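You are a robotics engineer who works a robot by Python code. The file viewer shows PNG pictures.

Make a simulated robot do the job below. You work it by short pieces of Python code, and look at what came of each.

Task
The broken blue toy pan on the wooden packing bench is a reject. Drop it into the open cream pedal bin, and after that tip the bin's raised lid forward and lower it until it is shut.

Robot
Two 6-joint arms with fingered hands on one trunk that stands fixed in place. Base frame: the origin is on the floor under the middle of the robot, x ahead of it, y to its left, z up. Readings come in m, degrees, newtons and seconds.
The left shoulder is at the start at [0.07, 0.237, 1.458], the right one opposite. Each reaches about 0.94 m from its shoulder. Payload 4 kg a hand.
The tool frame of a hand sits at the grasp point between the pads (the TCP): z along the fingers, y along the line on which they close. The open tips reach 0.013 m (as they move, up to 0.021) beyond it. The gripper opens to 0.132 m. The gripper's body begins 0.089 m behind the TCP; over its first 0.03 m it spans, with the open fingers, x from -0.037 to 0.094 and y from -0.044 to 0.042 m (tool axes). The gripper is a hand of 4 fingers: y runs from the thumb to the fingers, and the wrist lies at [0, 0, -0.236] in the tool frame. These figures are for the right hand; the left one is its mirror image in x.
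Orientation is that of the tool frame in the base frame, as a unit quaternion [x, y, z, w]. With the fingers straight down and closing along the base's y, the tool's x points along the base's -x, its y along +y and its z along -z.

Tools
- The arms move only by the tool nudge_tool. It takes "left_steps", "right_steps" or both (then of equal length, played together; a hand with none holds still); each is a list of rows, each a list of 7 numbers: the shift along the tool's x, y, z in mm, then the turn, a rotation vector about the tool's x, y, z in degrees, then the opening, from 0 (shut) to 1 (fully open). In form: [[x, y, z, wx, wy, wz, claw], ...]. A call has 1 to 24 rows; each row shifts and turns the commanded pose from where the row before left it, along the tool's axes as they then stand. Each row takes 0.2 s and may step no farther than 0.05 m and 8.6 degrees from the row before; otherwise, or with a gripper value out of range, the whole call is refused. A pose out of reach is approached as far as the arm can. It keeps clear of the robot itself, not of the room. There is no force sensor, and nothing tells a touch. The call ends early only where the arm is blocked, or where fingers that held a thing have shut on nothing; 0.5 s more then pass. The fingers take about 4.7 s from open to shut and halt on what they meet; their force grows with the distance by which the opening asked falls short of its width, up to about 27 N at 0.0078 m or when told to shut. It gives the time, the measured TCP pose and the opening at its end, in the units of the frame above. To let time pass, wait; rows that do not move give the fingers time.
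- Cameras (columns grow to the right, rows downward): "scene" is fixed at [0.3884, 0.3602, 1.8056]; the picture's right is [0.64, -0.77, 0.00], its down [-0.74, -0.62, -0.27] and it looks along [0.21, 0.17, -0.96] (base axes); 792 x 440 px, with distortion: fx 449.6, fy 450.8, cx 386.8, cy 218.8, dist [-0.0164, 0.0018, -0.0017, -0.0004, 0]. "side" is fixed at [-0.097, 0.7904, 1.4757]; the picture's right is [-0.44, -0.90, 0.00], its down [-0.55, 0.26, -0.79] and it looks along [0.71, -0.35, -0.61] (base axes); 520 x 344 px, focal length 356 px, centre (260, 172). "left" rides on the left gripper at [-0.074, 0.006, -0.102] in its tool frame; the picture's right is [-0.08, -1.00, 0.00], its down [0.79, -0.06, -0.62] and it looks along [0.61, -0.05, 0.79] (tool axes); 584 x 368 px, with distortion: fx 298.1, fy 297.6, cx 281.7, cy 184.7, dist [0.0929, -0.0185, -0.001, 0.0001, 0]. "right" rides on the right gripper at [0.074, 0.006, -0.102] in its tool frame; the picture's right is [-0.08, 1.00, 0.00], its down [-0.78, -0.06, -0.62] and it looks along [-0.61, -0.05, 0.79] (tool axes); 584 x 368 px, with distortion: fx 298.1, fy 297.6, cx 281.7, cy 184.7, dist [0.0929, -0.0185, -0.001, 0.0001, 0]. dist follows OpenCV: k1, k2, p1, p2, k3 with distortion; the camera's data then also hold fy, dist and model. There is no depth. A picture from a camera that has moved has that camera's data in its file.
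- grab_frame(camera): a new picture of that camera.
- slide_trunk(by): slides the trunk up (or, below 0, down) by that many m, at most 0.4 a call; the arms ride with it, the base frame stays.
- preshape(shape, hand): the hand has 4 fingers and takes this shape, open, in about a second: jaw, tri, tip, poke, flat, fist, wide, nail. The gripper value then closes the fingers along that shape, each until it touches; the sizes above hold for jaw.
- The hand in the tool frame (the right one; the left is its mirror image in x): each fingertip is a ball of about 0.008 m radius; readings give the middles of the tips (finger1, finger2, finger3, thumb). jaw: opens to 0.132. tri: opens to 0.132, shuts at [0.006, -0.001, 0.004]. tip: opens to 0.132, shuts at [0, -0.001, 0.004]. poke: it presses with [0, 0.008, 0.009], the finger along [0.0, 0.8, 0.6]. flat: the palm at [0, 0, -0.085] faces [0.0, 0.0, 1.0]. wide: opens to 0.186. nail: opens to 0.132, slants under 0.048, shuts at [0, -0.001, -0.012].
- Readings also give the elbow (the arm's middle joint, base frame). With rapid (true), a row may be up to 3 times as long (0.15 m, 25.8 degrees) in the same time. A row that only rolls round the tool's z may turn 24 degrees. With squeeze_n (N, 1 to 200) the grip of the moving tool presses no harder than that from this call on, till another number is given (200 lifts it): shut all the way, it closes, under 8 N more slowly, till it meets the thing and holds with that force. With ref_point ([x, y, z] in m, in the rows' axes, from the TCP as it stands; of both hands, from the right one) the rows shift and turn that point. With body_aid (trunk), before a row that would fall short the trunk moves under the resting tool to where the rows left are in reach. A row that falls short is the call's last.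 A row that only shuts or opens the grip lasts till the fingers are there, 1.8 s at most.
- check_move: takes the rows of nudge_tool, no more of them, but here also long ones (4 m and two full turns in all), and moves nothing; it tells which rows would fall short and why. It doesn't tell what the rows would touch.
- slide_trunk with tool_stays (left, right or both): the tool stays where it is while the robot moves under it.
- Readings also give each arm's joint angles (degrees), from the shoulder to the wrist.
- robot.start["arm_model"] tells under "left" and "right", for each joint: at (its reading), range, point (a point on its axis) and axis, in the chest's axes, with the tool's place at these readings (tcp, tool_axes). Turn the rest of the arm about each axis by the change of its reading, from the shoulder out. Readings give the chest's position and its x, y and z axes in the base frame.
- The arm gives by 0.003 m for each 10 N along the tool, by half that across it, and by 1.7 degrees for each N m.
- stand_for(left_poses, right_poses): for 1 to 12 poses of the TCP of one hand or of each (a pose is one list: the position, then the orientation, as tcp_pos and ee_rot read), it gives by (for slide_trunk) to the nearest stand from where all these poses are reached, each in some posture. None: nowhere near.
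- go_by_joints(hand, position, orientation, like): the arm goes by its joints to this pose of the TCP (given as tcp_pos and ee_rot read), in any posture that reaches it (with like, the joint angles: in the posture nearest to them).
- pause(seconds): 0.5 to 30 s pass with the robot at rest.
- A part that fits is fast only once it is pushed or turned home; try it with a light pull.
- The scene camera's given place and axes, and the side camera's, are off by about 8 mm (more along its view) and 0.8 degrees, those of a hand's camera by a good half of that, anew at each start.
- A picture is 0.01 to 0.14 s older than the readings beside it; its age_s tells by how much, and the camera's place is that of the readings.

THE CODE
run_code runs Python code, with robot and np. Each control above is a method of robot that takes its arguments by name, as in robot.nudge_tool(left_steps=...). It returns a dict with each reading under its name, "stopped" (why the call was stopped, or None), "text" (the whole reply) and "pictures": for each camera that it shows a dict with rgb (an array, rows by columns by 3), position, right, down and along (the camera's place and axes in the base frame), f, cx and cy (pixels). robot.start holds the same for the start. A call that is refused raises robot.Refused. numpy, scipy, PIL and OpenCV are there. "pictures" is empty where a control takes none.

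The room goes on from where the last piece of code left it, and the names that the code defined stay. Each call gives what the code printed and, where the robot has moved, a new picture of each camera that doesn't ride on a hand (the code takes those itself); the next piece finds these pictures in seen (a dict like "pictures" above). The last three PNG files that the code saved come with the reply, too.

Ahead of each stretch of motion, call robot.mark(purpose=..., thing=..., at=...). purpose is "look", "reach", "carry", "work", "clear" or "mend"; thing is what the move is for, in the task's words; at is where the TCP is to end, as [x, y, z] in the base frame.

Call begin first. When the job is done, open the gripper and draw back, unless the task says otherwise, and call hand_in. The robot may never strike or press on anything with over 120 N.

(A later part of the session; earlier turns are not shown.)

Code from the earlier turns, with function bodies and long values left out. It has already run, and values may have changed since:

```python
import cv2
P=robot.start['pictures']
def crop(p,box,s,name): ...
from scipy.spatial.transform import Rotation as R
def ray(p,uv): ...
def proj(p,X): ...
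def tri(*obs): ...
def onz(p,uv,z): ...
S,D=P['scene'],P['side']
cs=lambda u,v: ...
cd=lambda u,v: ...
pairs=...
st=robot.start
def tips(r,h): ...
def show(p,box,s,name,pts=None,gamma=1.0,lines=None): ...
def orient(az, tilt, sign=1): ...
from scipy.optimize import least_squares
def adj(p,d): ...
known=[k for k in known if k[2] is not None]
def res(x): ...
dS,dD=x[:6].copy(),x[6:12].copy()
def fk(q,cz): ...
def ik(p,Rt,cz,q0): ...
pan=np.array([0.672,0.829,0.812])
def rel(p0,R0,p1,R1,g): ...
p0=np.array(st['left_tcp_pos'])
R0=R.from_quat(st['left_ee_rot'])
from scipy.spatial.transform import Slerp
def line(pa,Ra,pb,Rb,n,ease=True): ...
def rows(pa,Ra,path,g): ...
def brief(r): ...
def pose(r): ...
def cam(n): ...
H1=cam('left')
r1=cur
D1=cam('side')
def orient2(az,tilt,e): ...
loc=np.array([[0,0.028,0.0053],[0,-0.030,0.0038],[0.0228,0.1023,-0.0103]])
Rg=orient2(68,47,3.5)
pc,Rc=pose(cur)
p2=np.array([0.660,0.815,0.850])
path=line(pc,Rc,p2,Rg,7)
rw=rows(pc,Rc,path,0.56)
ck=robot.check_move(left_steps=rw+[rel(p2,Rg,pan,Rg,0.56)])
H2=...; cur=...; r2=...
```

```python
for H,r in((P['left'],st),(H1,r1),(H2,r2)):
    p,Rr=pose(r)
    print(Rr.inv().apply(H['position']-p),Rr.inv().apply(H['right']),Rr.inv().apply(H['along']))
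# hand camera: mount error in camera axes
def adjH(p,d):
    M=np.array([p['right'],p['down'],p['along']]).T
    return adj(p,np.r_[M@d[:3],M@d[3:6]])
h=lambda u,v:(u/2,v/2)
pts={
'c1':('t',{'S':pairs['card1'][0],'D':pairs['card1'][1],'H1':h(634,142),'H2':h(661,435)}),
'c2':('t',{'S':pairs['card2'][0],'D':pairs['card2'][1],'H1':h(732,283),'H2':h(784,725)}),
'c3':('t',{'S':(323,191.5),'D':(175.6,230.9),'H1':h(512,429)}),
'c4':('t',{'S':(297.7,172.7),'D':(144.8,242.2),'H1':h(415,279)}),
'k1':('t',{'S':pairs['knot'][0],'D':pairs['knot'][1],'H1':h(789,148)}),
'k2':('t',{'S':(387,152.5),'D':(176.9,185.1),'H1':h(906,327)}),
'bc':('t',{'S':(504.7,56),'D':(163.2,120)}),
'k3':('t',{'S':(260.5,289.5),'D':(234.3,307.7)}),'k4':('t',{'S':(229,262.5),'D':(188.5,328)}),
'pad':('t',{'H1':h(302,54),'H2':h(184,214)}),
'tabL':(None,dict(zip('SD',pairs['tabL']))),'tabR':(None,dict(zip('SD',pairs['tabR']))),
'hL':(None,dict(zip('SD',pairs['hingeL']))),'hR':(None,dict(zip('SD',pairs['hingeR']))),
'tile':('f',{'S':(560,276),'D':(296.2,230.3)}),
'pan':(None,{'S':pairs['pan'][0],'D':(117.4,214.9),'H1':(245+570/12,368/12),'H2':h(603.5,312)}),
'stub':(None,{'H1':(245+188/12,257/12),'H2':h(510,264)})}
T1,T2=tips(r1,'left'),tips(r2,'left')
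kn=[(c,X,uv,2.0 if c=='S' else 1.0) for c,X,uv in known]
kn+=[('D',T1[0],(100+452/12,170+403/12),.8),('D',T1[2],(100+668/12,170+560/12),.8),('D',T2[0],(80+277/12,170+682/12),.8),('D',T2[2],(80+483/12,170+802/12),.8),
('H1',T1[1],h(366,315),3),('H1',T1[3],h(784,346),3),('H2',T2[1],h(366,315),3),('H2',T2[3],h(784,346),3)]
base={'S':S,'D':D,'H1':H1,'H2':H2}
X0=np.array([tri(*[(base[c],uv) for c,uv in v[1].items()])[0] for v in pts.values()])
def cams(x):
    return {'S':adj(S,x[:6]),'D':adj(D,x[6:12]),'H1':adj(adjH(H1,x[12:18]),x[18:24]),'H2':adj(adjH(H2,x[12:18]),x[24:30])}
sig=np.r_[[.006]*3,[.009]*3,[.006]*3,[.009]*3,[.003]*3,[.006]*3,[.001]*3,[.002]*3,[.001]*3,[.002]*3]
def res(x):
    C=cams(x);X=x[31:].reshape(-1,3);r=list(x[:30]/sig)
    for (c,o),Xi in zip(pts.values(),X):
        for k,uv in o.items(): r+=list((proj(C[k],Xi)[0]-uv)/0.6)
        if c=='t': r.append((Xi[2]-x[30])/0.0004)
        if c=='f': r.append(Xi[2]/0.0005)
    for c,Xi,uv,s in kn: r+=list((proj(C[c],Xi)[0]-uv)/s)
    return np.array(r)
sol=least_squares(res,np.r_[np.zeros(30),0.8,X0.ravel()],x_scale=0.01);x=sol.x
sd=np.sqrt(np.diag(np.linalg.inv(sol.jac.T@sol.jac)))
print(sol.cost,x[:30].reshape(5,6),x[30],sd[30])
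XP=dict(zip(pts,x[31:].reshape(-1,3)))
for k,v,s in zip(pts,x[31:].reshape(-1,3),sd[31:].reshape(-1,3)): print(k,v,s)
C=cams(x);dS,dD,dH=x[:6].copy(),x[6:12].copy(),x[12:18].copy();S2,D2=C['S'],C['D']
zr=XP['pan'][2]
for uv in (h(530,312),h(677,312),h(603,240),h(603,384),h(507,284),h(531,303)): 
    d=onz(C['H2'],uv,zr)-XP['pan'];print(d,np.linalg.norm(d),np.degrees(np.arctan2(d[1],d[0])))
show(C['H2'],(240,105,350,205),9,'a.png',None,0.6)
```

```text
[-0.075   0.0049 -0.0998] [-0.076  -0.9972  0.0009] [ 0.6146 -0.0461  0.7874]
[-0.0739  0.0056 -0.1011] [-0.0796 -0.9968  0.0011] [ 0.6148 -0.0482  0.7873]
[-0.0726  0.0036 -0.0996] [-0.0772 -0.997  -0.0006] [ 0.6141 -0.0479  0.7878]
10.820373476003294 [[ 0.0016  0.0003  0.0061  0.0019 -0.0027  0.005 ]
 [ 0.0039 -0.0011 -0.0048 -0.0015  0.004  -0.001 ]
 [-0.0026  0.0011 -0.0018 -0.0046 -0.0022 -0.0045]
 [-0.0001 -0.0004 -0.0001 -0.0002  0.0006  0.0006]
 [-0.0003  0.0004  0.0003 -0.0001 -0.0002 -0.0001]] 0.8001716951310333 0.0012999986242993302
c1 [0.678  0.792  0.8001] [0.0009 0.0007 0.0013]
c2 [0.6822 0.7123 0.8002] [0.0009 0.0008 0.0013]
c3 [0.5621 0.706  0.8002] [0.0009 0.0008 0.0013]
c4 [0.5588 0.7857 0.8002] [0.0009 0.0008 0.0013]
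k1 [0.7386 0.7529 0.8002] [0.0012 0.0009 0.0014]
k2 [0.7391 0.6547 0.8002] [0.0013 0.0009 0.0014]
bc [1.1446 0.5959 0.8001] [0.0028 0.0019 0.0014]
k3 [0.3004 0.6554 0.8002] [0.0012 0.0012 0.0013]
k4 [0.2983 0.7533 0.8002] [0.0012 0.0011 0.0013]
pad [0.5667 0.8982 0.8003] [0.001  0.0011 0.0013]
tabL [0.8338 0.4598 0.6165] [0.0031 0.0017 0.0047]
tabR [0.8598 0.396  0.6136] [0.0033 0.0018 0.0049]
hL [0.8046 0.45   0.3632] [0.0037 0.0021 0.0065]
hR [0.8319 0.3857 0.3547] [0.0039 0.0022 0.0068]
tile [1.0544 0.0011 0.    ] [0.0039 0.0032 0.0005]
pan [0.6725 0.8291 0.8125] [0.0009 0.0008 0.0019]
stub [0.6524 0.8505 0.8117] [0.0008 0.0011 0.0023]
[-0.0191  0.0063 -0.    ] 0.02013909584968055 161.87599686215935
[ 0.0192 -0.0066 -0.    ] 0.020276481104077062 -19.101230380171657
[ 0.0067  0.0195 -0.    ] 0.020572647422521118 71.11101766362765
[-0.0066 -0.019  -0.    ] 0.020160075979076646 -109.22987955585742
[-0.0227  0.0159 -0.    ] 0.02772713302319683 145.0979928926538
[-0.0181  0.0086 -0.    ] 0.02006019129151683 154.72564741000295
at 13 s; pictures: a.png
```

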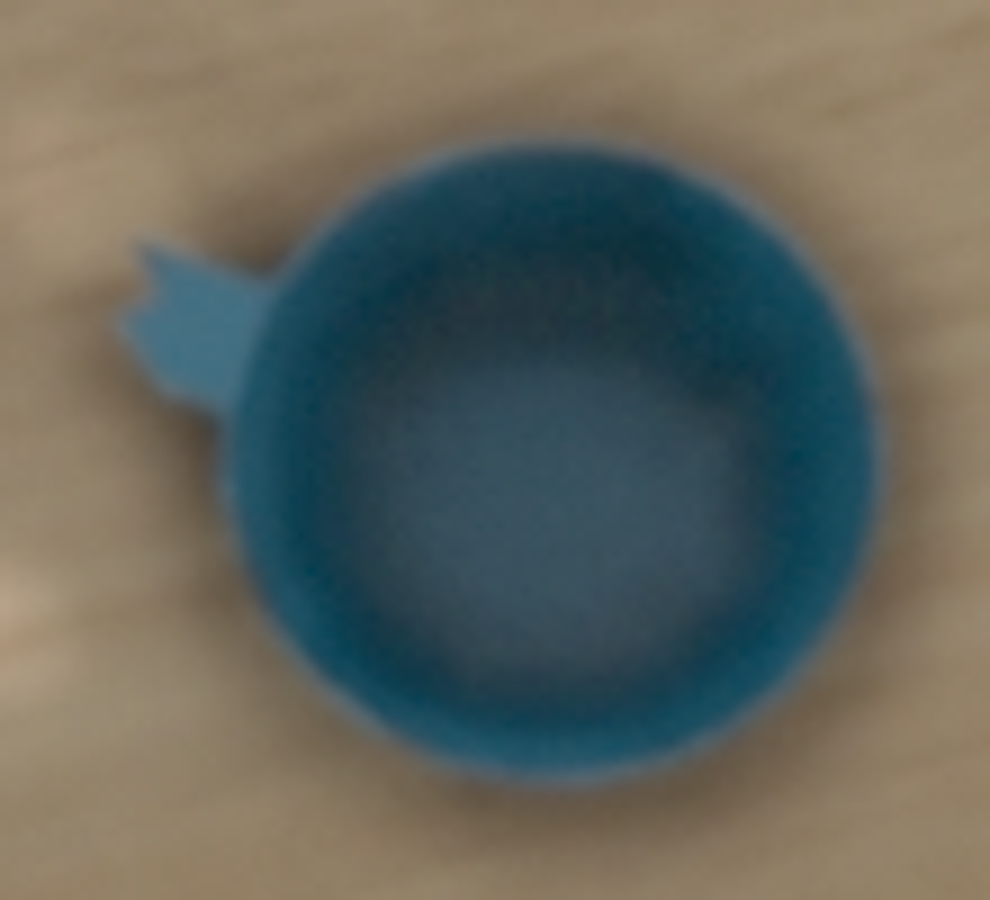

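```python
Rg=orient2(69,47.5,3.3)
mid=np.array([0.6725,0.8291,0.8100])-0.001*np.array([np.cos(np.radians(69)),np.sin(np.radians(69)),0])
pg=mid-Rg.apply([0,-0.001,0.0046]);print(pg,pg+Rg.apply(loc))
pc,Rc=pose(cur)
via=pg+np.array([-0.001,-0.001,0.014])
path=line(pc,Rc,via,Rg,2,False)+[(pg+[0,0,0.005],Rg),(pg,Rg)]
rw=rows(pc,Rc,path,[0.53,0.5,0.49,0.48])
ck=robot.check_move(left_steps=rw);print(ck['text'])
if ck['text'].startswith('every'):
    cur=robot.nudge_tool(left_steps=rw);brief(cur)
    H3=adjH(cam('left'),dH);r3=cur
    show(H3,(0,0,584,368),2,'a.png',np.vstack([tips(cur,'left'),XP['pan']]),0.7)
    show(adj(cam('side'),dD),(80,170,170,245),12,'b.png',tips(cur,'left'),0.7)
```

```text
[0.6702 0.8253 0.8132] [[0.6453 0.839  0.8112]
 [0.699  0.8172 0.8089]
 [0.566  0.8406 0.8092]]
every row is in reach
left fingertips at the last pose, as now bent (base frame): [[0.58, 0.867, 0.845], [0.63, 0.843, 0.813], [0.567, 0.838, 0.811], [0.716, 0.81, 0.809]]
t 13.9 stop None tcp [0.6715, 0.8233, 0.8151] rot [-0.508, 0.761, 0.25, 0.317] w 0.062 q [64.7, 38.5, 0.0, 26.8, -16.1, -59.7, 130.4] elbow [0.3383, 0.4611, 0.9697] chest [-0.0013, -0.0004, 1.0585] right [0.6993, -0.2372, 0.7127]
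[[-0.022   0.1001 -0.0104]
 [ 0.      0.0401  0.0056]
 [ 0.0228  0.0999 -0.0096]
 [-0.0001 -0.0399  0.0027]]
[[0.5821 0.8654 0.8442]
 [0.6354 0.8416 0.8137]
 [0.5698 0.8384 0.8106]
 [0.7093 0.8109 0.811 ]]
at 14 s; pictures: scene, side, a.png, b.png
```

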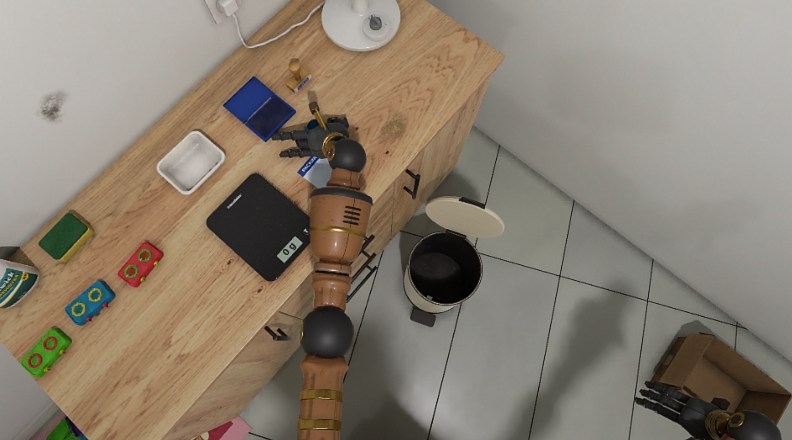

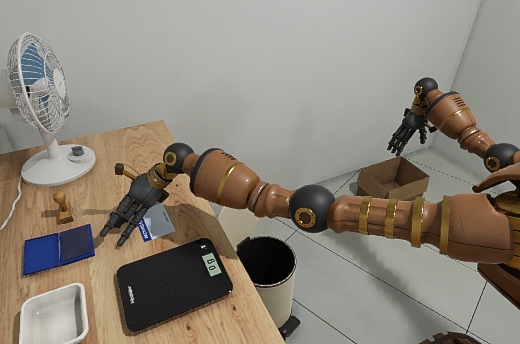

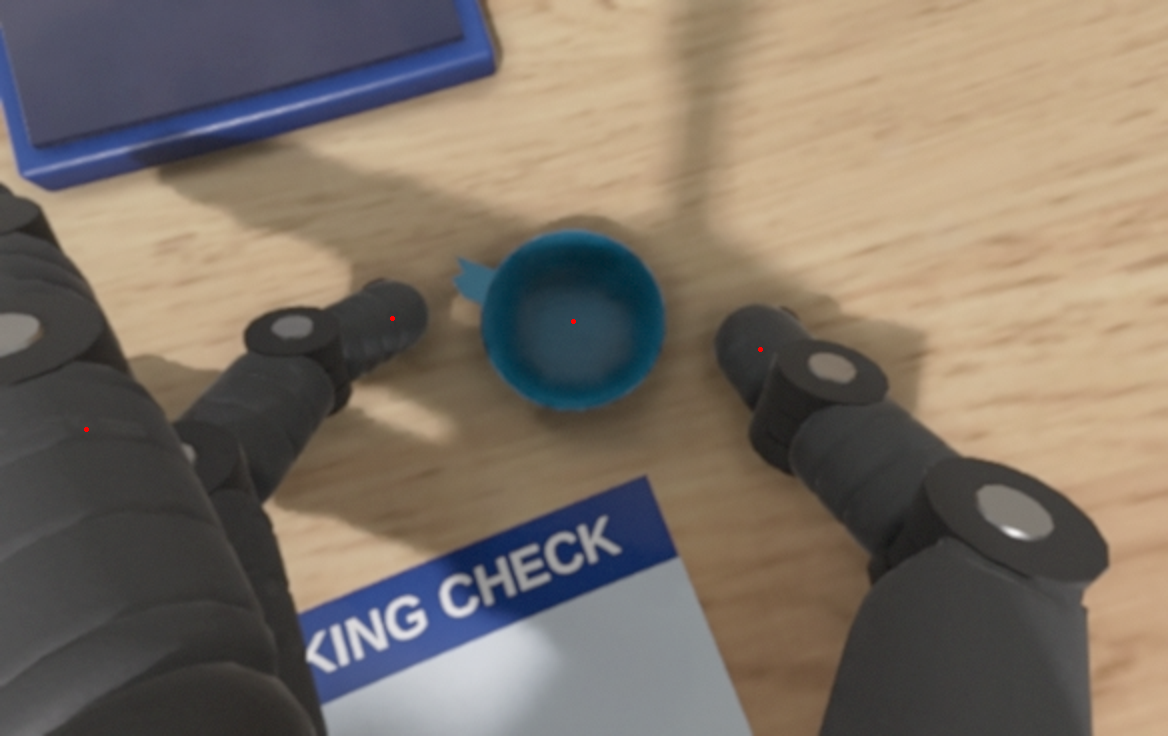

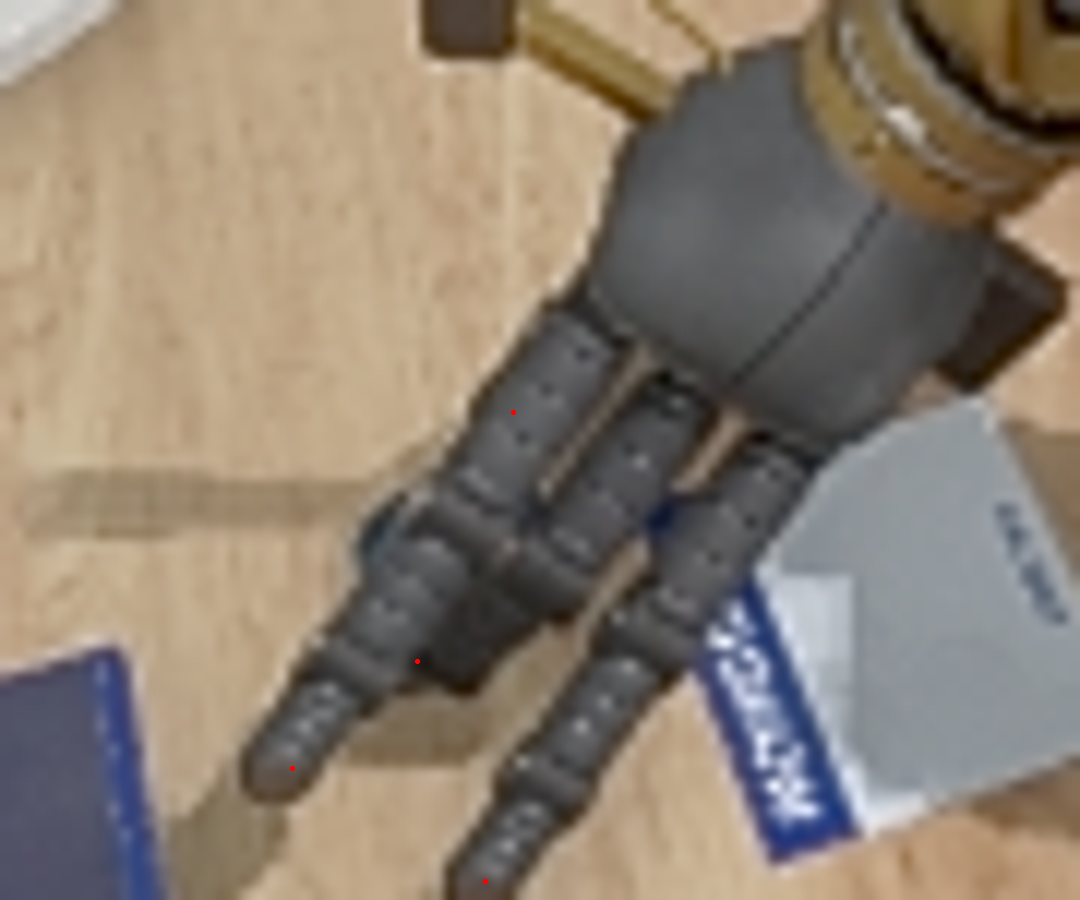

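```python
pc,Rc=pose(cur)
d=np.array([0.0005,0.0014,-0.0028])
rw=rows(pc,Rc,[(pc+d,Rc)],0.45)+[[0,0,0,0,0,0,0.0]]
cur=robot.nudge_tool(left_steps=rw,squeeze_n=6);brief(cur)
H4=adjH(cam('left'),dH)
show(H4,(0,0,584,368),2,'a.png',np.vstack([tips(cur,'left'),XP['pan']]),0.7)
```

```text
t 15.4 stop None tcp [0.6698, 0.8246, 0.8151] rot [-0.508, 0.76, 0.253, 0.317] w 0.0383 q [66.0, 38.2, 0.0, 24.6, -17.7, -58.7, 131.0] elbow [0.3407, 0.4624, 0.9701] chest [0.0002, 0.0003, 1.0589] right [0.6992, -0.2374, 0.7126]
[[-0.0229  0.0788  0.0031]
 [-0.001   0.0262  0.0053]
 [ 0.0229  0.0901 -0.0034]
 [-0.0001 -0.0287  0.0028]]
[[0.6035 0.8688 0.8349]
 [0.6468 0.8383 0.8139]
 [0.5785 0.8403 0.8061]
 [0.6972 0.8164 0.8115]]
at 15 s; pictures: scene, side, a.png
```

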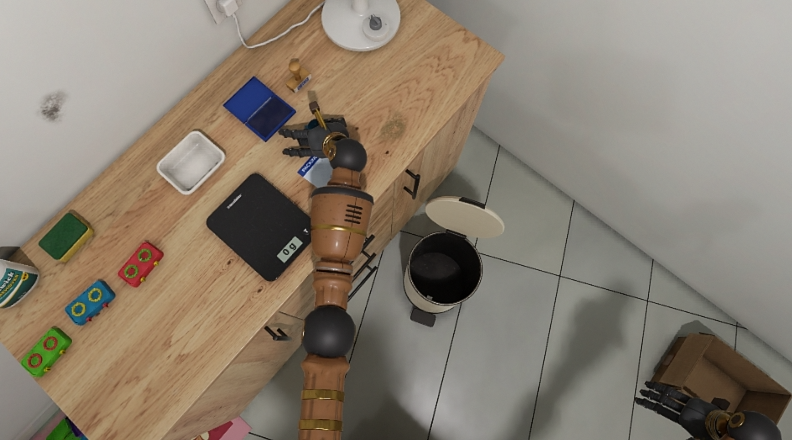

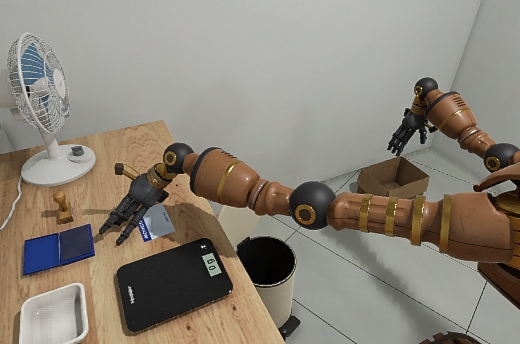

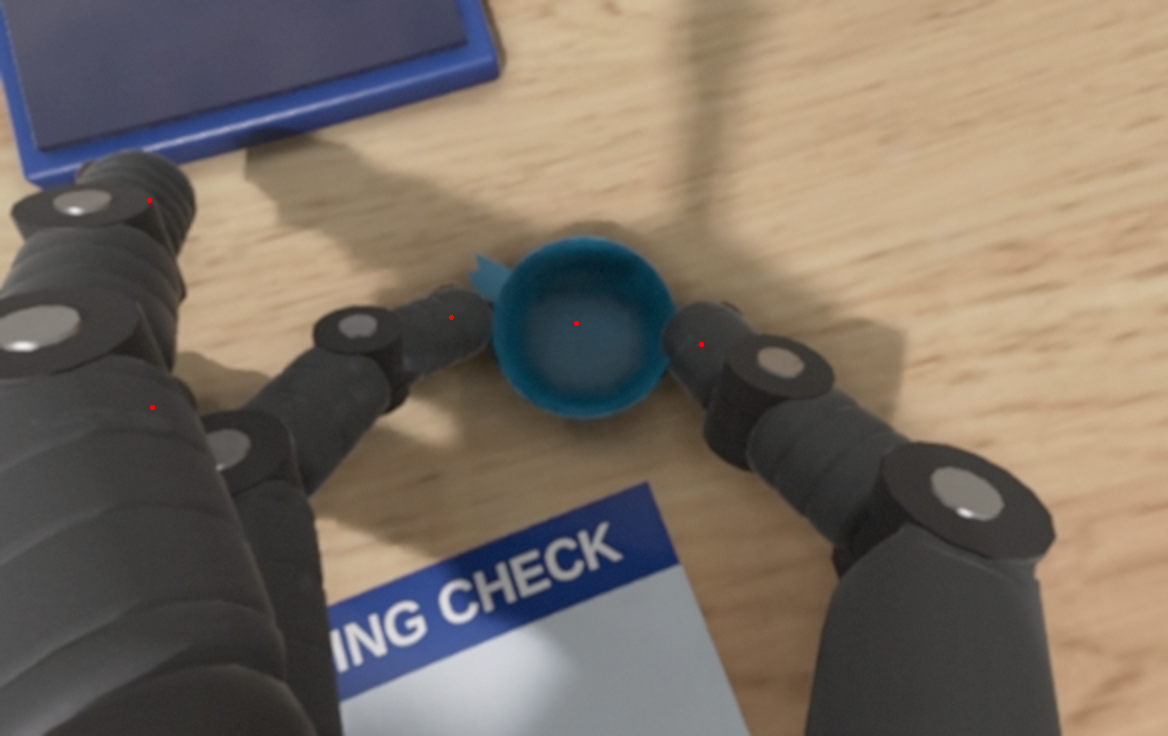

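```python
robot.mark(purpose="carry",thing="broken blue toy pan",at=[0.69,0.365,0.38])
pc,Rc=pose(cur)
b=np.array([-0.6,-0.8,0])
path=[(pc+[0,0,dz]+b*db,Rc) for dz,db in((0.006,0),(0.014,0),(0.024,0.001),(0.038,0.005),(0.052,0.012))]
cur=robot.nudge_tool(left_steps=rows(pc,Rc,path,0.0));brief(cur)
H5=adjH(cam('left'),dH)
show(H5,(0,0,584,368),2,'a.png',tips(cur,'left'),0.7)
```

```text
t 16.9 stop None tcp [0.6649, 0.8141, 0.8626] rot [-0.509, 0.76, 0.25, 0.317] w 0.037 q [61.8, 39.8, 0.0, 39.3, -12.9, -69.7, 127.9] elbow [0.3237, 0.4683, 0.9578] chest [0.0015, 0.0005, 1.058] right [0.7003, -0.2367, 0.7119]
[[-0.0226  0.09   -0.0023]
 [-0.001   0.0262  0.0053]
 [ 0.0231  0.0898 -0.0019]
 [ 0.0004 -0.028   0.0048]]
[[0.5868 0.8585 0.886 ]
 [0.642  0.8278 0.8613]
 [0.5742 0.8306 0.852 ]
 [0.692  0.8072 0.8575]]
at 17 s; pictures: scene, side, a.png
```

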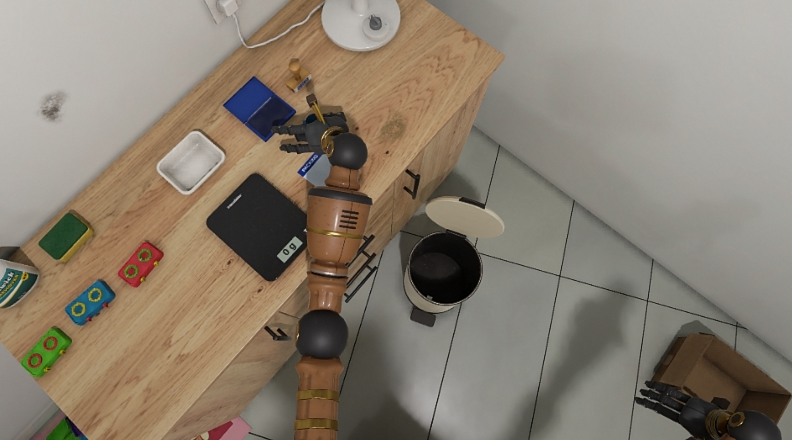

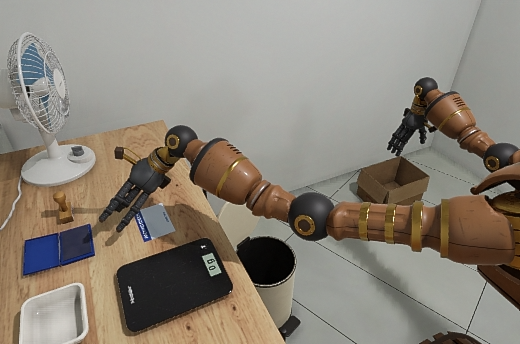

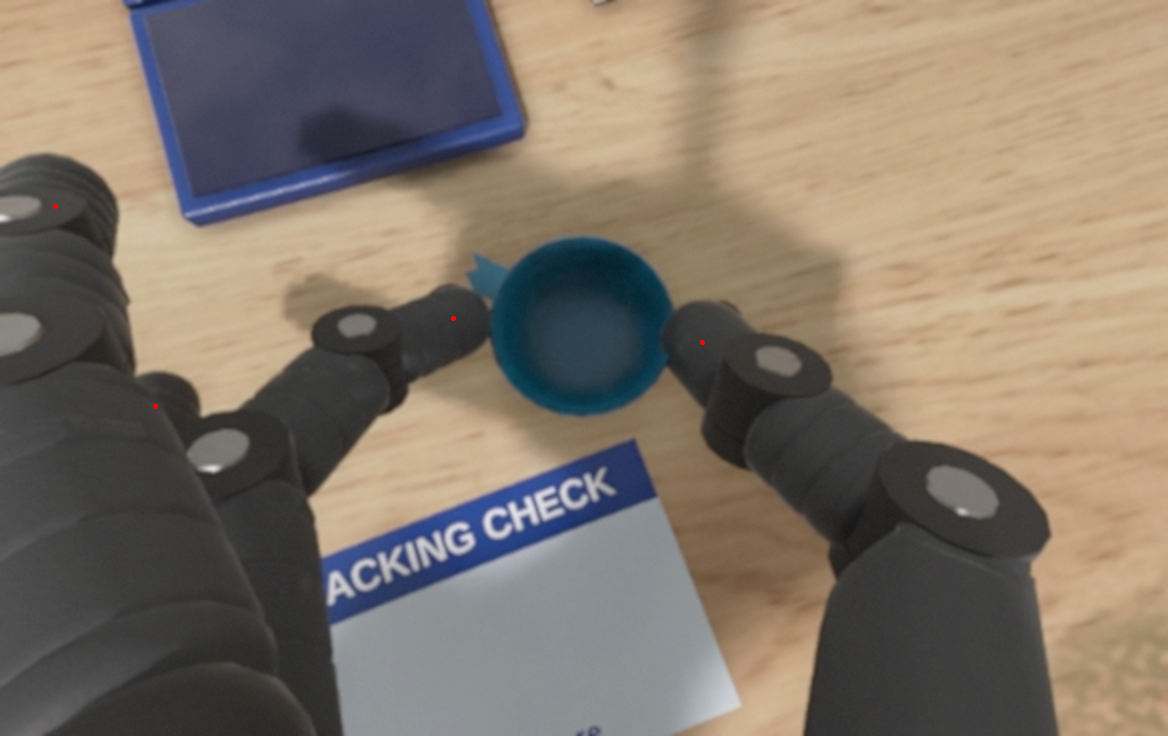

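```python
rimS=[cs(*a) for a in[(170,580),(185,490),(250,410),(330,372),(560,445),(605,520),(617,600),(595,690),(530,770),(440,810),(350,812),(260,765),(195,680)]]
rimD=[cd(*a) for a in[(400,402),(460,397),(540,415),(605,462),(638,540),(620,610),(570,665),(490,695),(420,697)]]
lidS=[cs(*a) for a in[(272,235),(300,195),(380,178),(480,190),(630,240),(700,290),(738,350),(715,392),(640,407),(560,402),(350,332),(295,285)]]
lidD=[cd(*a) for a in[(172,300),(205,230),(270,165),(340,125),(395,135),(428,180),(430,240),(405,320),(370,385)]]
def circ_res(p,uvs,c,n,Rad):
    out=[]
    for uv in uvs:
        o,v=ray(p,uv);X=o+v*((c-o)@n)/(v@n);out.append(np.linalg.norm(X-c)-Rad)
    return out
ez=np.array([0,0,1.])
f=lambda x:np.array(circ_res(S2,rimS,x[:3],ez,x[3])+circ_res(D2,rimD,x[:3],ez,x[3]))
s=least_squares(f,[0.7,0.37,0.36,0.125]);rim=s.x;print('rim',rim,np.std(s.fun))
def nn(yaw,el): return np.array([np.cos(yaw)*np.cos(el),np.sin(yaw)*np.cos(el),np.sin(el)])
def circle(c,n,Rad,m=200):
    a=np.cross(n,[0,0,1.]) if abs(n[2])<.99 else np.cross(n,[1,0,0.]);a/=np.linalg.norm(a);b=np.cross(n,a);t=np.linspace(0,2*np.pi,m)
    return c+Rad*(np.outer(np.cos(t),a)+np.outer(np.sin(t),b))
def pixres(p,uvs,c,n,Rad):
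    q=proj(p,circle(c,n,Rad)).astype(np.float32)
    return [cv2.pointPolygonTest(q,(float(u),float(v)),True) for u,v in uvs]
f=lambda x:np.array(pixres(S2,lidS,x[:3],nn(x[3],x[4]),x[5])+pixres(D2,lidD,x[:3],nn(x[3],x[4]),x[5]))
s=least_squares(f,[0.83,0.42,0.48,0.39,-0.1,0.125],diff_step=1e-3);lid=s.x;print('lid',lid,np.degrees(lid[3:5]),np.std(s.fun))
Ls=[circle(rim[:3],ez,rim[3]),circle(lid[:3],nn(*lid[3:5]),lid[5])]
show(S2,(410,185,515,260),11,'a.png',None,0.6,Ls)
show(D2,(205,175,305,295),9,'b.png',None,0.6,Ls)
show(P['right'],(480,0,584,80),8,'c.png',None,0.6,Ls)
for n,a in [('h1',(418,175)),('h2',(414,199))]: print(n,[onz(S2,a,z) for z in (0.7,0.6)])
print(tri((S2,(418,175.5)),(D2,cd(86,105))))
```

```text
rim [0.707  0.3751 0.3439 0.1233] 0.001102791988312745
lid [ 0.8312  0.4228  0.4704  0.3647 -0.0917  0.1235] [20.8954 -5.2524] 0.26902822996363446
h1 [array([0.7762, 0.5792, 0.7   ]), array([0.811 , 0.5989, 0.6   ])]
h2 [array([0.7179, 0.5451, 0.7   ]), array([0.7473, 0.5617, 0.6   ])]
(array([0.7592, 0.569 , 0.7448]), [0.0006, 0.0006])
at 17 s; pictures: a.png, b.png, c.png
```

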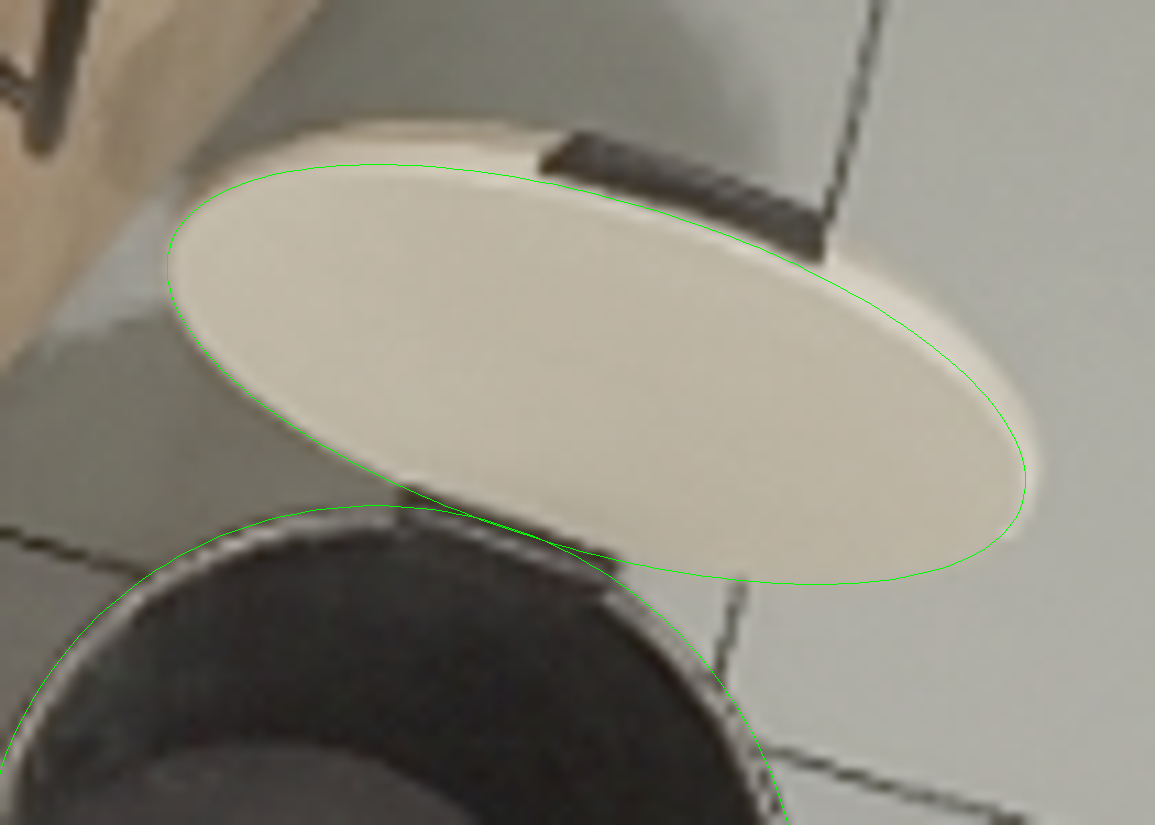

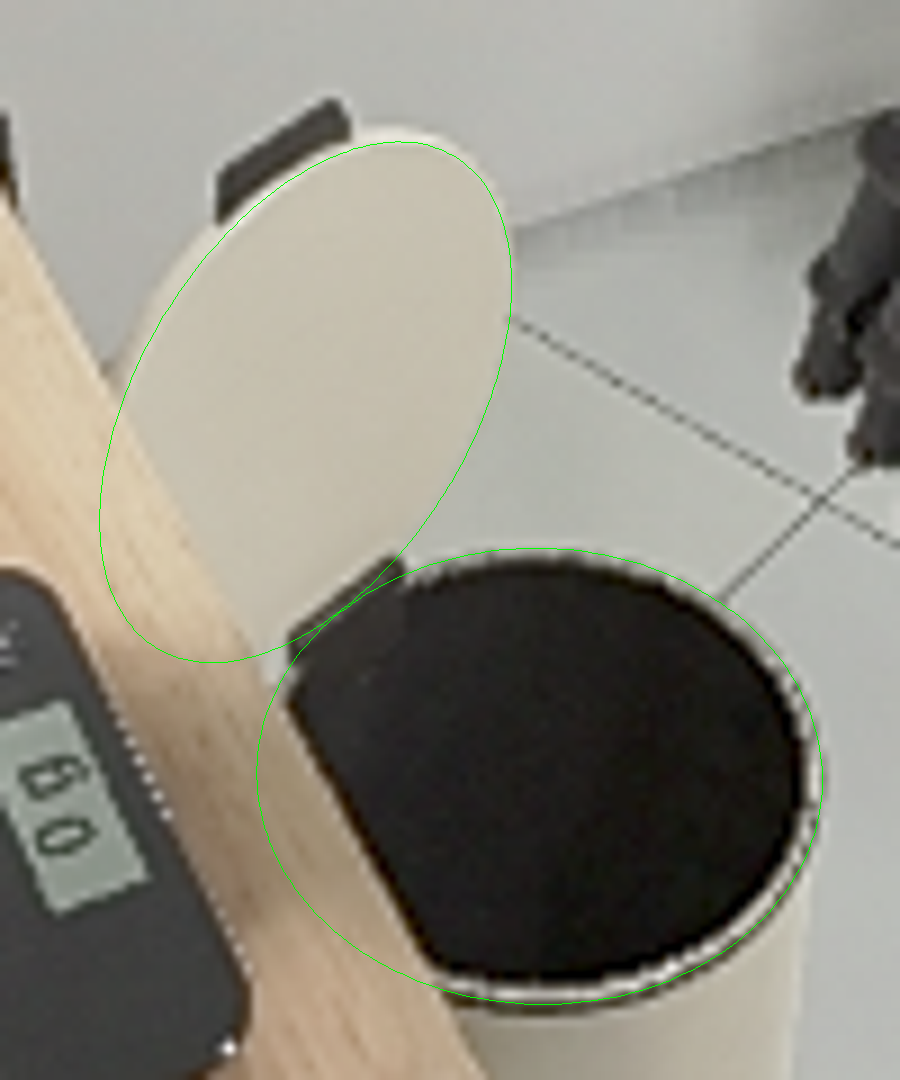

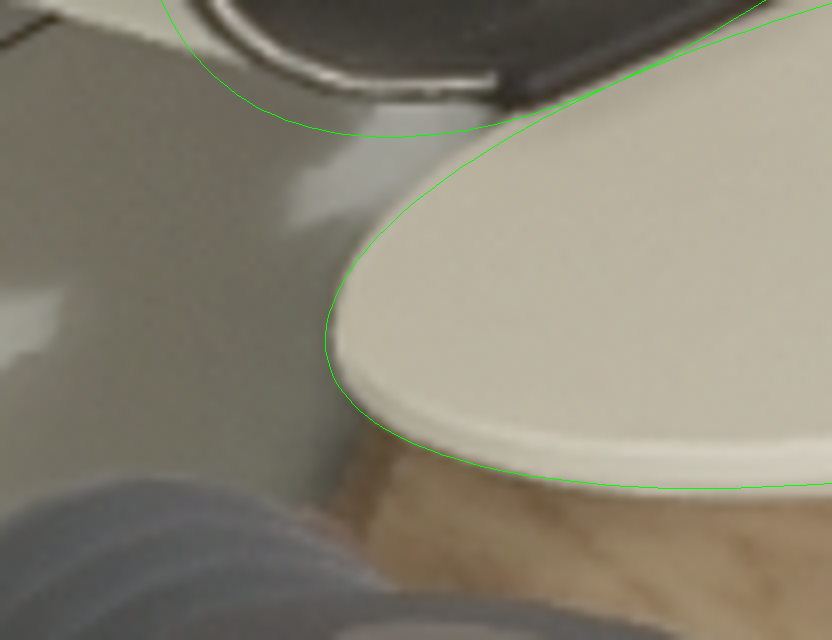

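```python
from scipy.interpolate import CubicSpline
def bez(ctrl,Ra,Rb,n,k=0.6,rspan=(0,1)):
    ctrl=np.array(ctrl,float);from scipy.special import comb
    m=len(ctrl)-1;t=np.linspace(0,1,400)
    B=sum(np.outer(comb(m,i)*t**i*(1-t)**(m-i),ctrl[i]) for i in range(m+1))
    L=np.r_[0,np.cumsum(np.linalg.norm(np.diff(B,axis=0),axis=1))];L/=L[-1]
    sl=Slerp([0,1],R.concatenate([Ra,Rb]));out=[]
    for i in range(1,n+1):
        u=i/n;u=min(1,(1-k)*u+k*u*u*(3-2*u))
        out.append((np.array([np.interp(u,L,B[:,j]) for j in range(3)]),sl(float(np.clip((u-rspan[0])/(rspan[1]-rspan[0]),0,1)))))
    return out
pc,Rc=pose(cur)
Rd=orient(21,45)
pd=np.array([0.702,0.365,0.565])
path=bez([pc,[0.655,0.70,0.92],[0.70,0.36,0.94],[0.70,0.36,0.82],pd],Rc,Rd,22,rspan=(0,0.75))
q=np.array(cur['left_joint angles'])
lt=np.array(cur['left_fingertips'])
for p,Rr in path:
    q,e=ik(p,Rr,1.058,q);print(p,q.round(0),round(e,1),fk(q,1.058)[2][3],p+Rr.apply(lt[2]))
rw=rows(pc,Rc,path,0.0);print(np.linalg.norm(np.array(rw)[:,:3],axis=1).max())
print(robot.check_move(left_steps=rw)['text'])
yaw=np.radians(21);eo=np.array([np.cos(yaw),np.sin(yaw),0]);eh=np.array([-np.sin(yaw),np.cos(yaw),0])
def Rlid(tilt):
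    t=np.radians(tilt);z=eo*np.sin(t)-ez*np.cos(t);y=eo*np.cos(t)+ez*np.sin(t)
    return R.from_matrix(np.array([np.cross(y,z),y,z]).T)
hinge=rim[:3]+eo*0.123+ez*0.004
for cz in (0.86,):
    q,e=ik(pd-[0,0,0.2],Rd,cz,q);print('drop',q.round(0),e)
    for th,tl in((95,32),(95,36),(80,36),(60,42),(40,55),(20,70),(0,82)):
        p=hinge+0.26*(-eo*np.cos(np.radians(th))+ez*np.sin(np.radians(th)))
        q,e=ik(p,Rlid(tl),cz,q);print(th,p,q.round(0),round(e,1),fk(q,cz)[2][3])
```

```text
[0.664  0.8002 0.8689] [ 59.  40.   0.  46. -10. -73. 127.] 0.0 [0.32   0.4676 0.9422] [0.5738 0.8188 0.8583]
[0.6636 0.7813 0.8758] [ 55.  41.   0.  53.  -8. -77. 126.] 0.0 [0.3115 0.4692 0.9282] [0.574  0.8028 0.8651]
[0.6638 0.7579 0.8827] [ 52.  41.   0.  60.  -5. -81. 126.] 0.0 [0.3036 0.4698 0.9155] [0.5752 0.7828 0.8718]
[0.6647 0.7305 0.8891] [ 49.  40.   0.  67.  -3. -84. 125.] 0.0 [0.2969 0.4689 0.9038] [0.5773 0.7593 0.8781]
[0.6663 0.6995 0.8945] [ 47.  40.   0.  73.  -1. -88. 125.] 0.0 [0.2922 0.466  0.8929] [0.5804 0.7326 0.8833]
[0.6686 0.6654 0.8986] [ 45.  39.   0.  79.  -0. -91. 124.] 0.0 [0.2898 0.4603 0.8822] [0.5846 0.7031 0.8872]
[0.6714 0.6289 0.9008] [ 43.  37.   0.  84.   0. -94. 123.] 0.0 [0.2897 0.4512 0.8712] [0.5897 0.6713 0.8891]
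[0.6747 0.5904 0.9006] [ 42.  34.   0.  89.   0. -96. 122.] 0.0 [0.2916 0.4382 0.8593] [0.5959 0.6376 0.8887]
[0.6785 0.5506 0.8972] [ 41.  31.   0.  93.  -0. -98. 121.] 0.0 [0.2944 0.4211 0.8462] [0.6028 0.6028 0.8849]
[0.6826 0.5106 0.8894] [ 39.  27.   0.  96.  -2. -98. 119.] 0.0 [0.2967 0.4    0.8318] [0.6105 0.5674 0.8767]
[0.6869 0.4716 0.8758] [ 38.  23.   0.  99.  -3. -98. 117.] 0.0 [0.2962 0.3761 0.8159] [0.6187 0.5331 0.8627]
[0.691  0.4362 0.8548] [ 35.  19.   0. 101.  -5. -96. 115.] 0.0 [0.2907 0.3524 0.7988] [0.627  0.5019 0.8413]
[0.6946 0.4074 0.8259] [ 32.  16.   0. 101.  -5. -93. 113.] 0.0 [0.279  0.3331 0.7818] [0.635  0.4771 0.812 ]
[0.6972 0.3874 0.7914] [ 28.  14.   0. 101.  -5. -88. 112.] 0.0 [0.2627 0.3216 0.7666] [0.6422 0.4606 0.7771]
[0.699  0.3753 0.7548] [ 25.  13.   0. 100.  -3. -82. 111.] 0.0 [0.2451 0.3175 0.7546] [0.6485 0.4517 0.74  ]
[0.7001 0.3688 0.7187] [ 22.  12.   0.  97.  -3. -77. 110.] 0.0 [0.2311 0.3115 0.7455] [0.6514 0.4463 0.7037]
[0.7008 0.3656 0.6845] [ 20.  11.   0.  94.  -5. -72. 111.] 0.0 [0.2208 0.3046 0.7389] [0.6521 0.4431 0.6695]
[0.7012 0.3644 0.653 ] [ 19.  10.   0.  91.  -6. -67. 112.] 0.0 [0.2131 0.2999 0.7344] [0.6525 0.4419 0.638 ]
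[0.7015 0.3642 0.6248] [ 18.  10.   0.  87.  -7. -63. 112.] 0.0 [0.208  0.2965 0.7315] [0.6528 0.4417 0.6098]
[0.7017 0.3644 0.6004] [ 17.   9.   0.  84.  -7. -59. 113.] 0.0 [0.205  0.2939 0.7298] [0.653  0.4419 0.5854]
[0.7019 0.3647 0.5803] [ 17.   9.   0.  81.  -8. -56. 114.] 0.0 [0.2036 0.2919 0.7289] [0.6532 0.4422 0.5653]
[0.702 0.365 0.565] [ 17.   9.   0.  79.  -9. -54. 114.] 0.0 [0.2033 0.2904 0.7285] [0.6533 0.4425 0.55  ]
41.46060626561823
every row is in reach
left fingertips at the last pose, as now bent (base frame): [[0.681, 0.456, 0.584], [0.694, 0.392, 0.562], [0.652, 0.445, 0.55], [0.713, 0.342, 0.562]]
drop [ 17.   9.   0.  78.  -9. -53. 114.] 6.426254961680505e-13
95 [0.843  0.4273 0.6069] [ 64.  13.   0.  43.   0. -76.  11.] 0.0 [0.3968 0.3195 0.7347]
95 [0.843  0.4273 0.6069] [ 60.  14.   0.  50.   0. -75.  11.] 0.0 [0.3865 0.3202 0.711 ]
80 [0.7797 0.403  0.6039] [ 46.  14.   0.  74.   2. -87.  14.] 0.0 [0.3437 0.3237 0.6436]
60 [0.7005 0.3726 0.573 ] [ 28.  14.   0.  99.  -0. -87.  19.] 0.0 [0.2614 0.3215 0.5678]
40 [0.6359 0.3478 0.515 ] [  7.   9.   0. 113. -11. -68.  24.] 0.0 [0.1415 0.2953 0.5127]
20 [0.5937 0.3317 0.4368] [ -9.   3.   0. 107. -34. -35.  40.] 0.0 [0.0438 0.2559 0.502 ]
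0 [0.5791 0.326  0.3479] [ -10.    1.    0.   84. -107.  -22.  112.] 0.0 [0.0397 0.2413 0.5019]
at 17 s; pictures: scene, side
```

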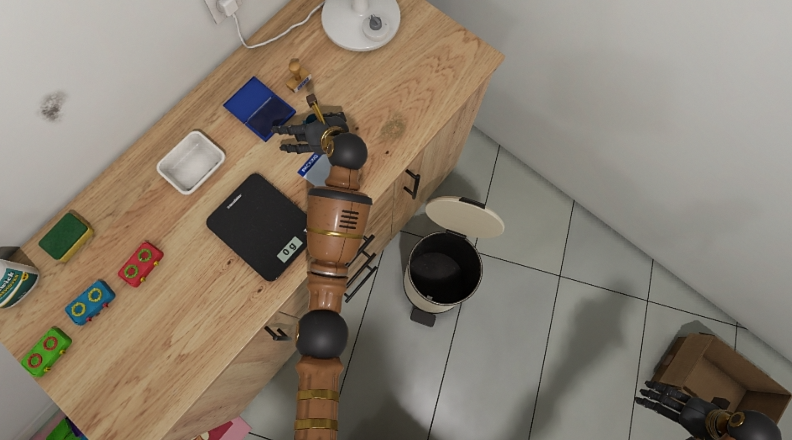

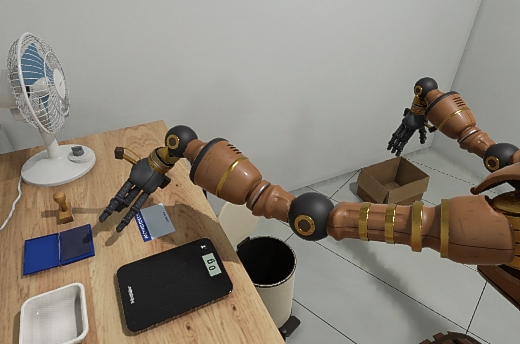

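```python
for cz in (0.68,0.72,0.76):
    q,e=ik([0.702,0.365,0.365],Rd,cz,[17,9,0,78,-9,-53,114]);print(cz,'drop',q.round(0),round(e,1),fk(q,cz)[2][3])
    for th,tl in((95,32),(80,36),(60,44),(40,55),(20,68),(0,80)):
        p=hinge+0.26*(-eo*np.cos(np.radians(th))+ez*np.sin(np.radians(th)))
        q,e=ik(p,Rlid(tl),cz,q);print(th,p,q.round(0),round(e,1),fk(q,cz)[2][3])
    for p,tl in (([0.74,0.39,0.58],45),([0.82,0.42,0.63],38)):
        q,e=ik(p,Rlid(tl),cz,[50,10,0,80,0,-90,20]);print('via',p,q.round(0),round(e,1))
PP=[list(hinge+0.26*(-eo*np.cos(np.radians(th))+ez*np.sin(np.radians(th))))+list(Rlid(tl).as_quat()) for th,tl in((95,34),(80,36),(60,44),(40,55),(20,68),(0,80))]
print(robot.stand_for(left_poses=PP)['text'],robot.stand_for(left_poses=PP[1:])['text'])
```

```text
0.68 drop [ 24.  12.   0.  99.  -4. -81. 110.] 0.0 [0.2422 0.3095 0.373 ]
95 [0.843  0.4273 0.6069] [ 83.  13.   0.  37.  -3. -88.   8.] 0.0 [0.4205 0.3168 0.666 ]
80 [0.7797 0.403  0.6039] [  65.   14.    0.   72.   -0. -103.   10.] 0.0 [0.3994 0.3214 0.563 ]
60 [0.7005 0.3726 0.573 ] [  47.   14.    0.  102.   -0. -107.   14.] 0.0 [0.3453 0.3244 0.4659]
40 [0.6359 0.3478 0.515 ] [ 26.  12.   0. 123.  -6. -97.  17.] 0.0 [0.2496 0.3127 0.378 ]
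20 [0.5937 0.3317 0.4368] [  2.   6.   0. 130. -18. -67.  21.] 0.0 [0.1116 0.2729 0.3248]
0 [0.5791 0.326  0.3479] [-12.   2.   0. 118. -39. -34.  40.] 0.0 [0.0251 0.2464 0.3235]
via [0.74, 0.39, 0.58] [  51.   15.    0.   93.   -0. -101.   13.] 0.0
via [0.82, 0.42, 0.63] [ 74.  13.   0.  58.  -2. -94.   9.] 0.0
0.72 drop [ 21.  11.   0.  96.  -4. -75. 110.] 0.0 [0.2277 0.3057 0.4044]
95 [0.843  0.4273 0.6069] [ 77.  13.   0.  41.  -2. -87.   8.] 0.0 [0.4171 0.3185 0.6727]
80 [0.7797 0.403  0.6039] [  60.   14.    0.   74.    0. -100.   11.] 0.0 [0.3879 0.3233 0.5758]
60 [0.7005 0.3726 0.573 ] [  42.   14.    0.  103.    0. -103.   16.] 0.0 [0.3246 0.3257 0.4823]
40 [0.6359 0.3478 0.515 ] [ 20.  12.   0. 122.  -7. -91.  19.] 0.0 [0.2208 0.3107 0.4022]
20 [0.5937 0.3317 0.4368] [ -2.   5.   0. 126. -20. -60.  24.] 0.0 [0.0877 0.2692 0.3625]
0 [0.5791 0.326  0.3479] [-13.   1.   0. 112. -47. -29.  49.] 0.0 [0.0197 0.2451 0.3642]
via [0.74, 0.39, 0.58] [ 46.  15.   0.  94.   0. -97.  14.] 0.0
via [0.82, 0.42, 0.63] [ 68.  14.   0.  61.  -1. -92.   9.] 0.0
0.76 drop [ 19.  10.   0.  92.  -5. -69. 111.] 0.0 [0.2162 0.3014 0.438 ]
95 [0.843  0.4273 0.6069] [ 72.  13.   0.  43.  -1. -85.   9.] 0.0 [0.4119 0.3197 0.6849]
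80 [0.7797 0.403  0.6039] [ 56.  14.   0.  75.   1. -97.  12.] 0.0 [0.3754 0.3245 0.5916]
60 [0.7005 0.3726 0.573 ] [ 37.  14.   0. 103.  -0. -98.  17.] 0.0 [0.3037 0.3258 0.5017]
40 [0.6359 0.3478 0.515 ] [ 15.  11.   0. 120.  -8. -84.  20.] 0.0 [0.194  0.3073 0.4301]
20 [0.5937 0.3317 0.4368] [ -5.   5.   0. 122. -22. -54.  27.] 0.0 [0.0695 0.2655 0.4017]
0 [0.5791 0.326  0.3479] [-13.   1.   0. 106. -58. -25.  60.] 0.0 [0.0192 0.244  0.4042]
via [0.74, 0.39, 0.58] [ 42.  15.   0.  94.   0. -93.  16.] 0.0
via [0.82, 0.42, 0.63] [ 64.  14.   0.  63.  -0. -90.  10.] 0.0
by: -0.2 by: -0.2
at 17 s; pictures: scene, side
```

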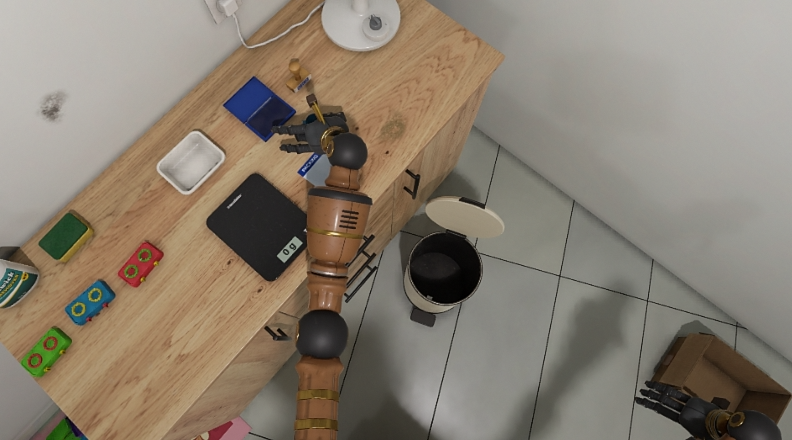

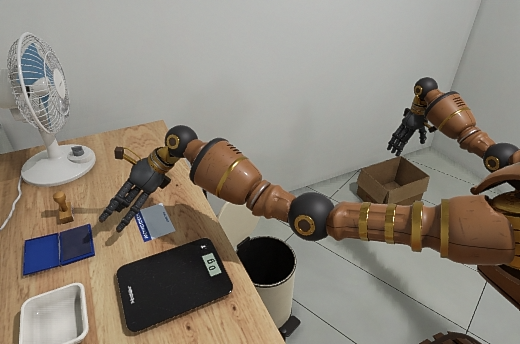

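```python
robot.mark(purpose="carry",thing="broken blue toy pan",at=[0.704,0.366,0.365])
pc,Rc=pose(cur)
pd=np.array([0.704,0.366,0.665])
path=bez([pc,[0.655,0.70,0.92],[0.70,0.38,0.93],[0.704,0.366,0.84],pd],Rc,Rd,20,rspan=(0,0.85))
rw=rows(pc,Rc,path,0.0)
for p,Rr in path[8:15]: print(p,p+Rr.apply(lt[2]))
ck=robot.check_move(left_steps=rw);print(ck['text'])
if ck['text'].startswith('every'):
    cur=robot.nudge_tool(left_steps=rw);brief(cur)
    H6r=cam('left');H6=adjH(H6r,dH);r6=cur;S6=cam('scene');D6=cam('side')
    show(H6,(0,0,584,368),2,'a.png',tips(cur,'left'),0.7,Ls)
```

```text
[0.6796 0.5536 0.8982] [0.604  0.6059 0.8859]
[0.684  0.5146 0.8924] [0.6118 0.5715 0.8798]
[0.6886 0.4766 0.8822] [0.6202 0.5379 0.8691]
[0.6931 0.4413 0.8661] [0.6287 0.5067 0.8526]
[0.6971 0.4114 0.8431] [0.6369 0.4805 0.8292]
[0.7002 0.3898 0.8142] [0.6441 0.4623 0.7999]
[0.7021 0.3769 0.7826] [0.6502 0.4523 0.768 ]
every row is in reach
left fingertips at the last pose, as now bent (base frame): [[0.683, 0.457, 0.684], [0.696, 0.393, 0.662], [0.653, 0.445, 0.65], [0.715, 0.343, 0.662]]
t 21.8 stop None tcp [0.7022, 0.3697, 0.666] rot [-0.167, 0.909, 0.068, 0.376] w 0.0358 q [19.4, 11.2, 0.0, 91.9, -4.4, -68.9, 111.3] elbow [0.215, 0.3064, 0.7369] chest [0.0014, 0.0004, 1.058] right [0.7002, -0.2368, 0.7118]
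[[-0.0223  0.0954 -0.0041]
 [-0.0006  0.024   0.0045]
 [ 0.0228  0.0907 -0.0025]
 [ 0.0003 -0.0273  0.0021]]
[[0.6804 0.4635 0.6845]
 [0.6971 0.3934 0.6632]
 [0.6533 0.4481 0.6515]
 [0.7131 0.3446 0.6644]]
at 22 s; pictures: scene, side, a.png
```

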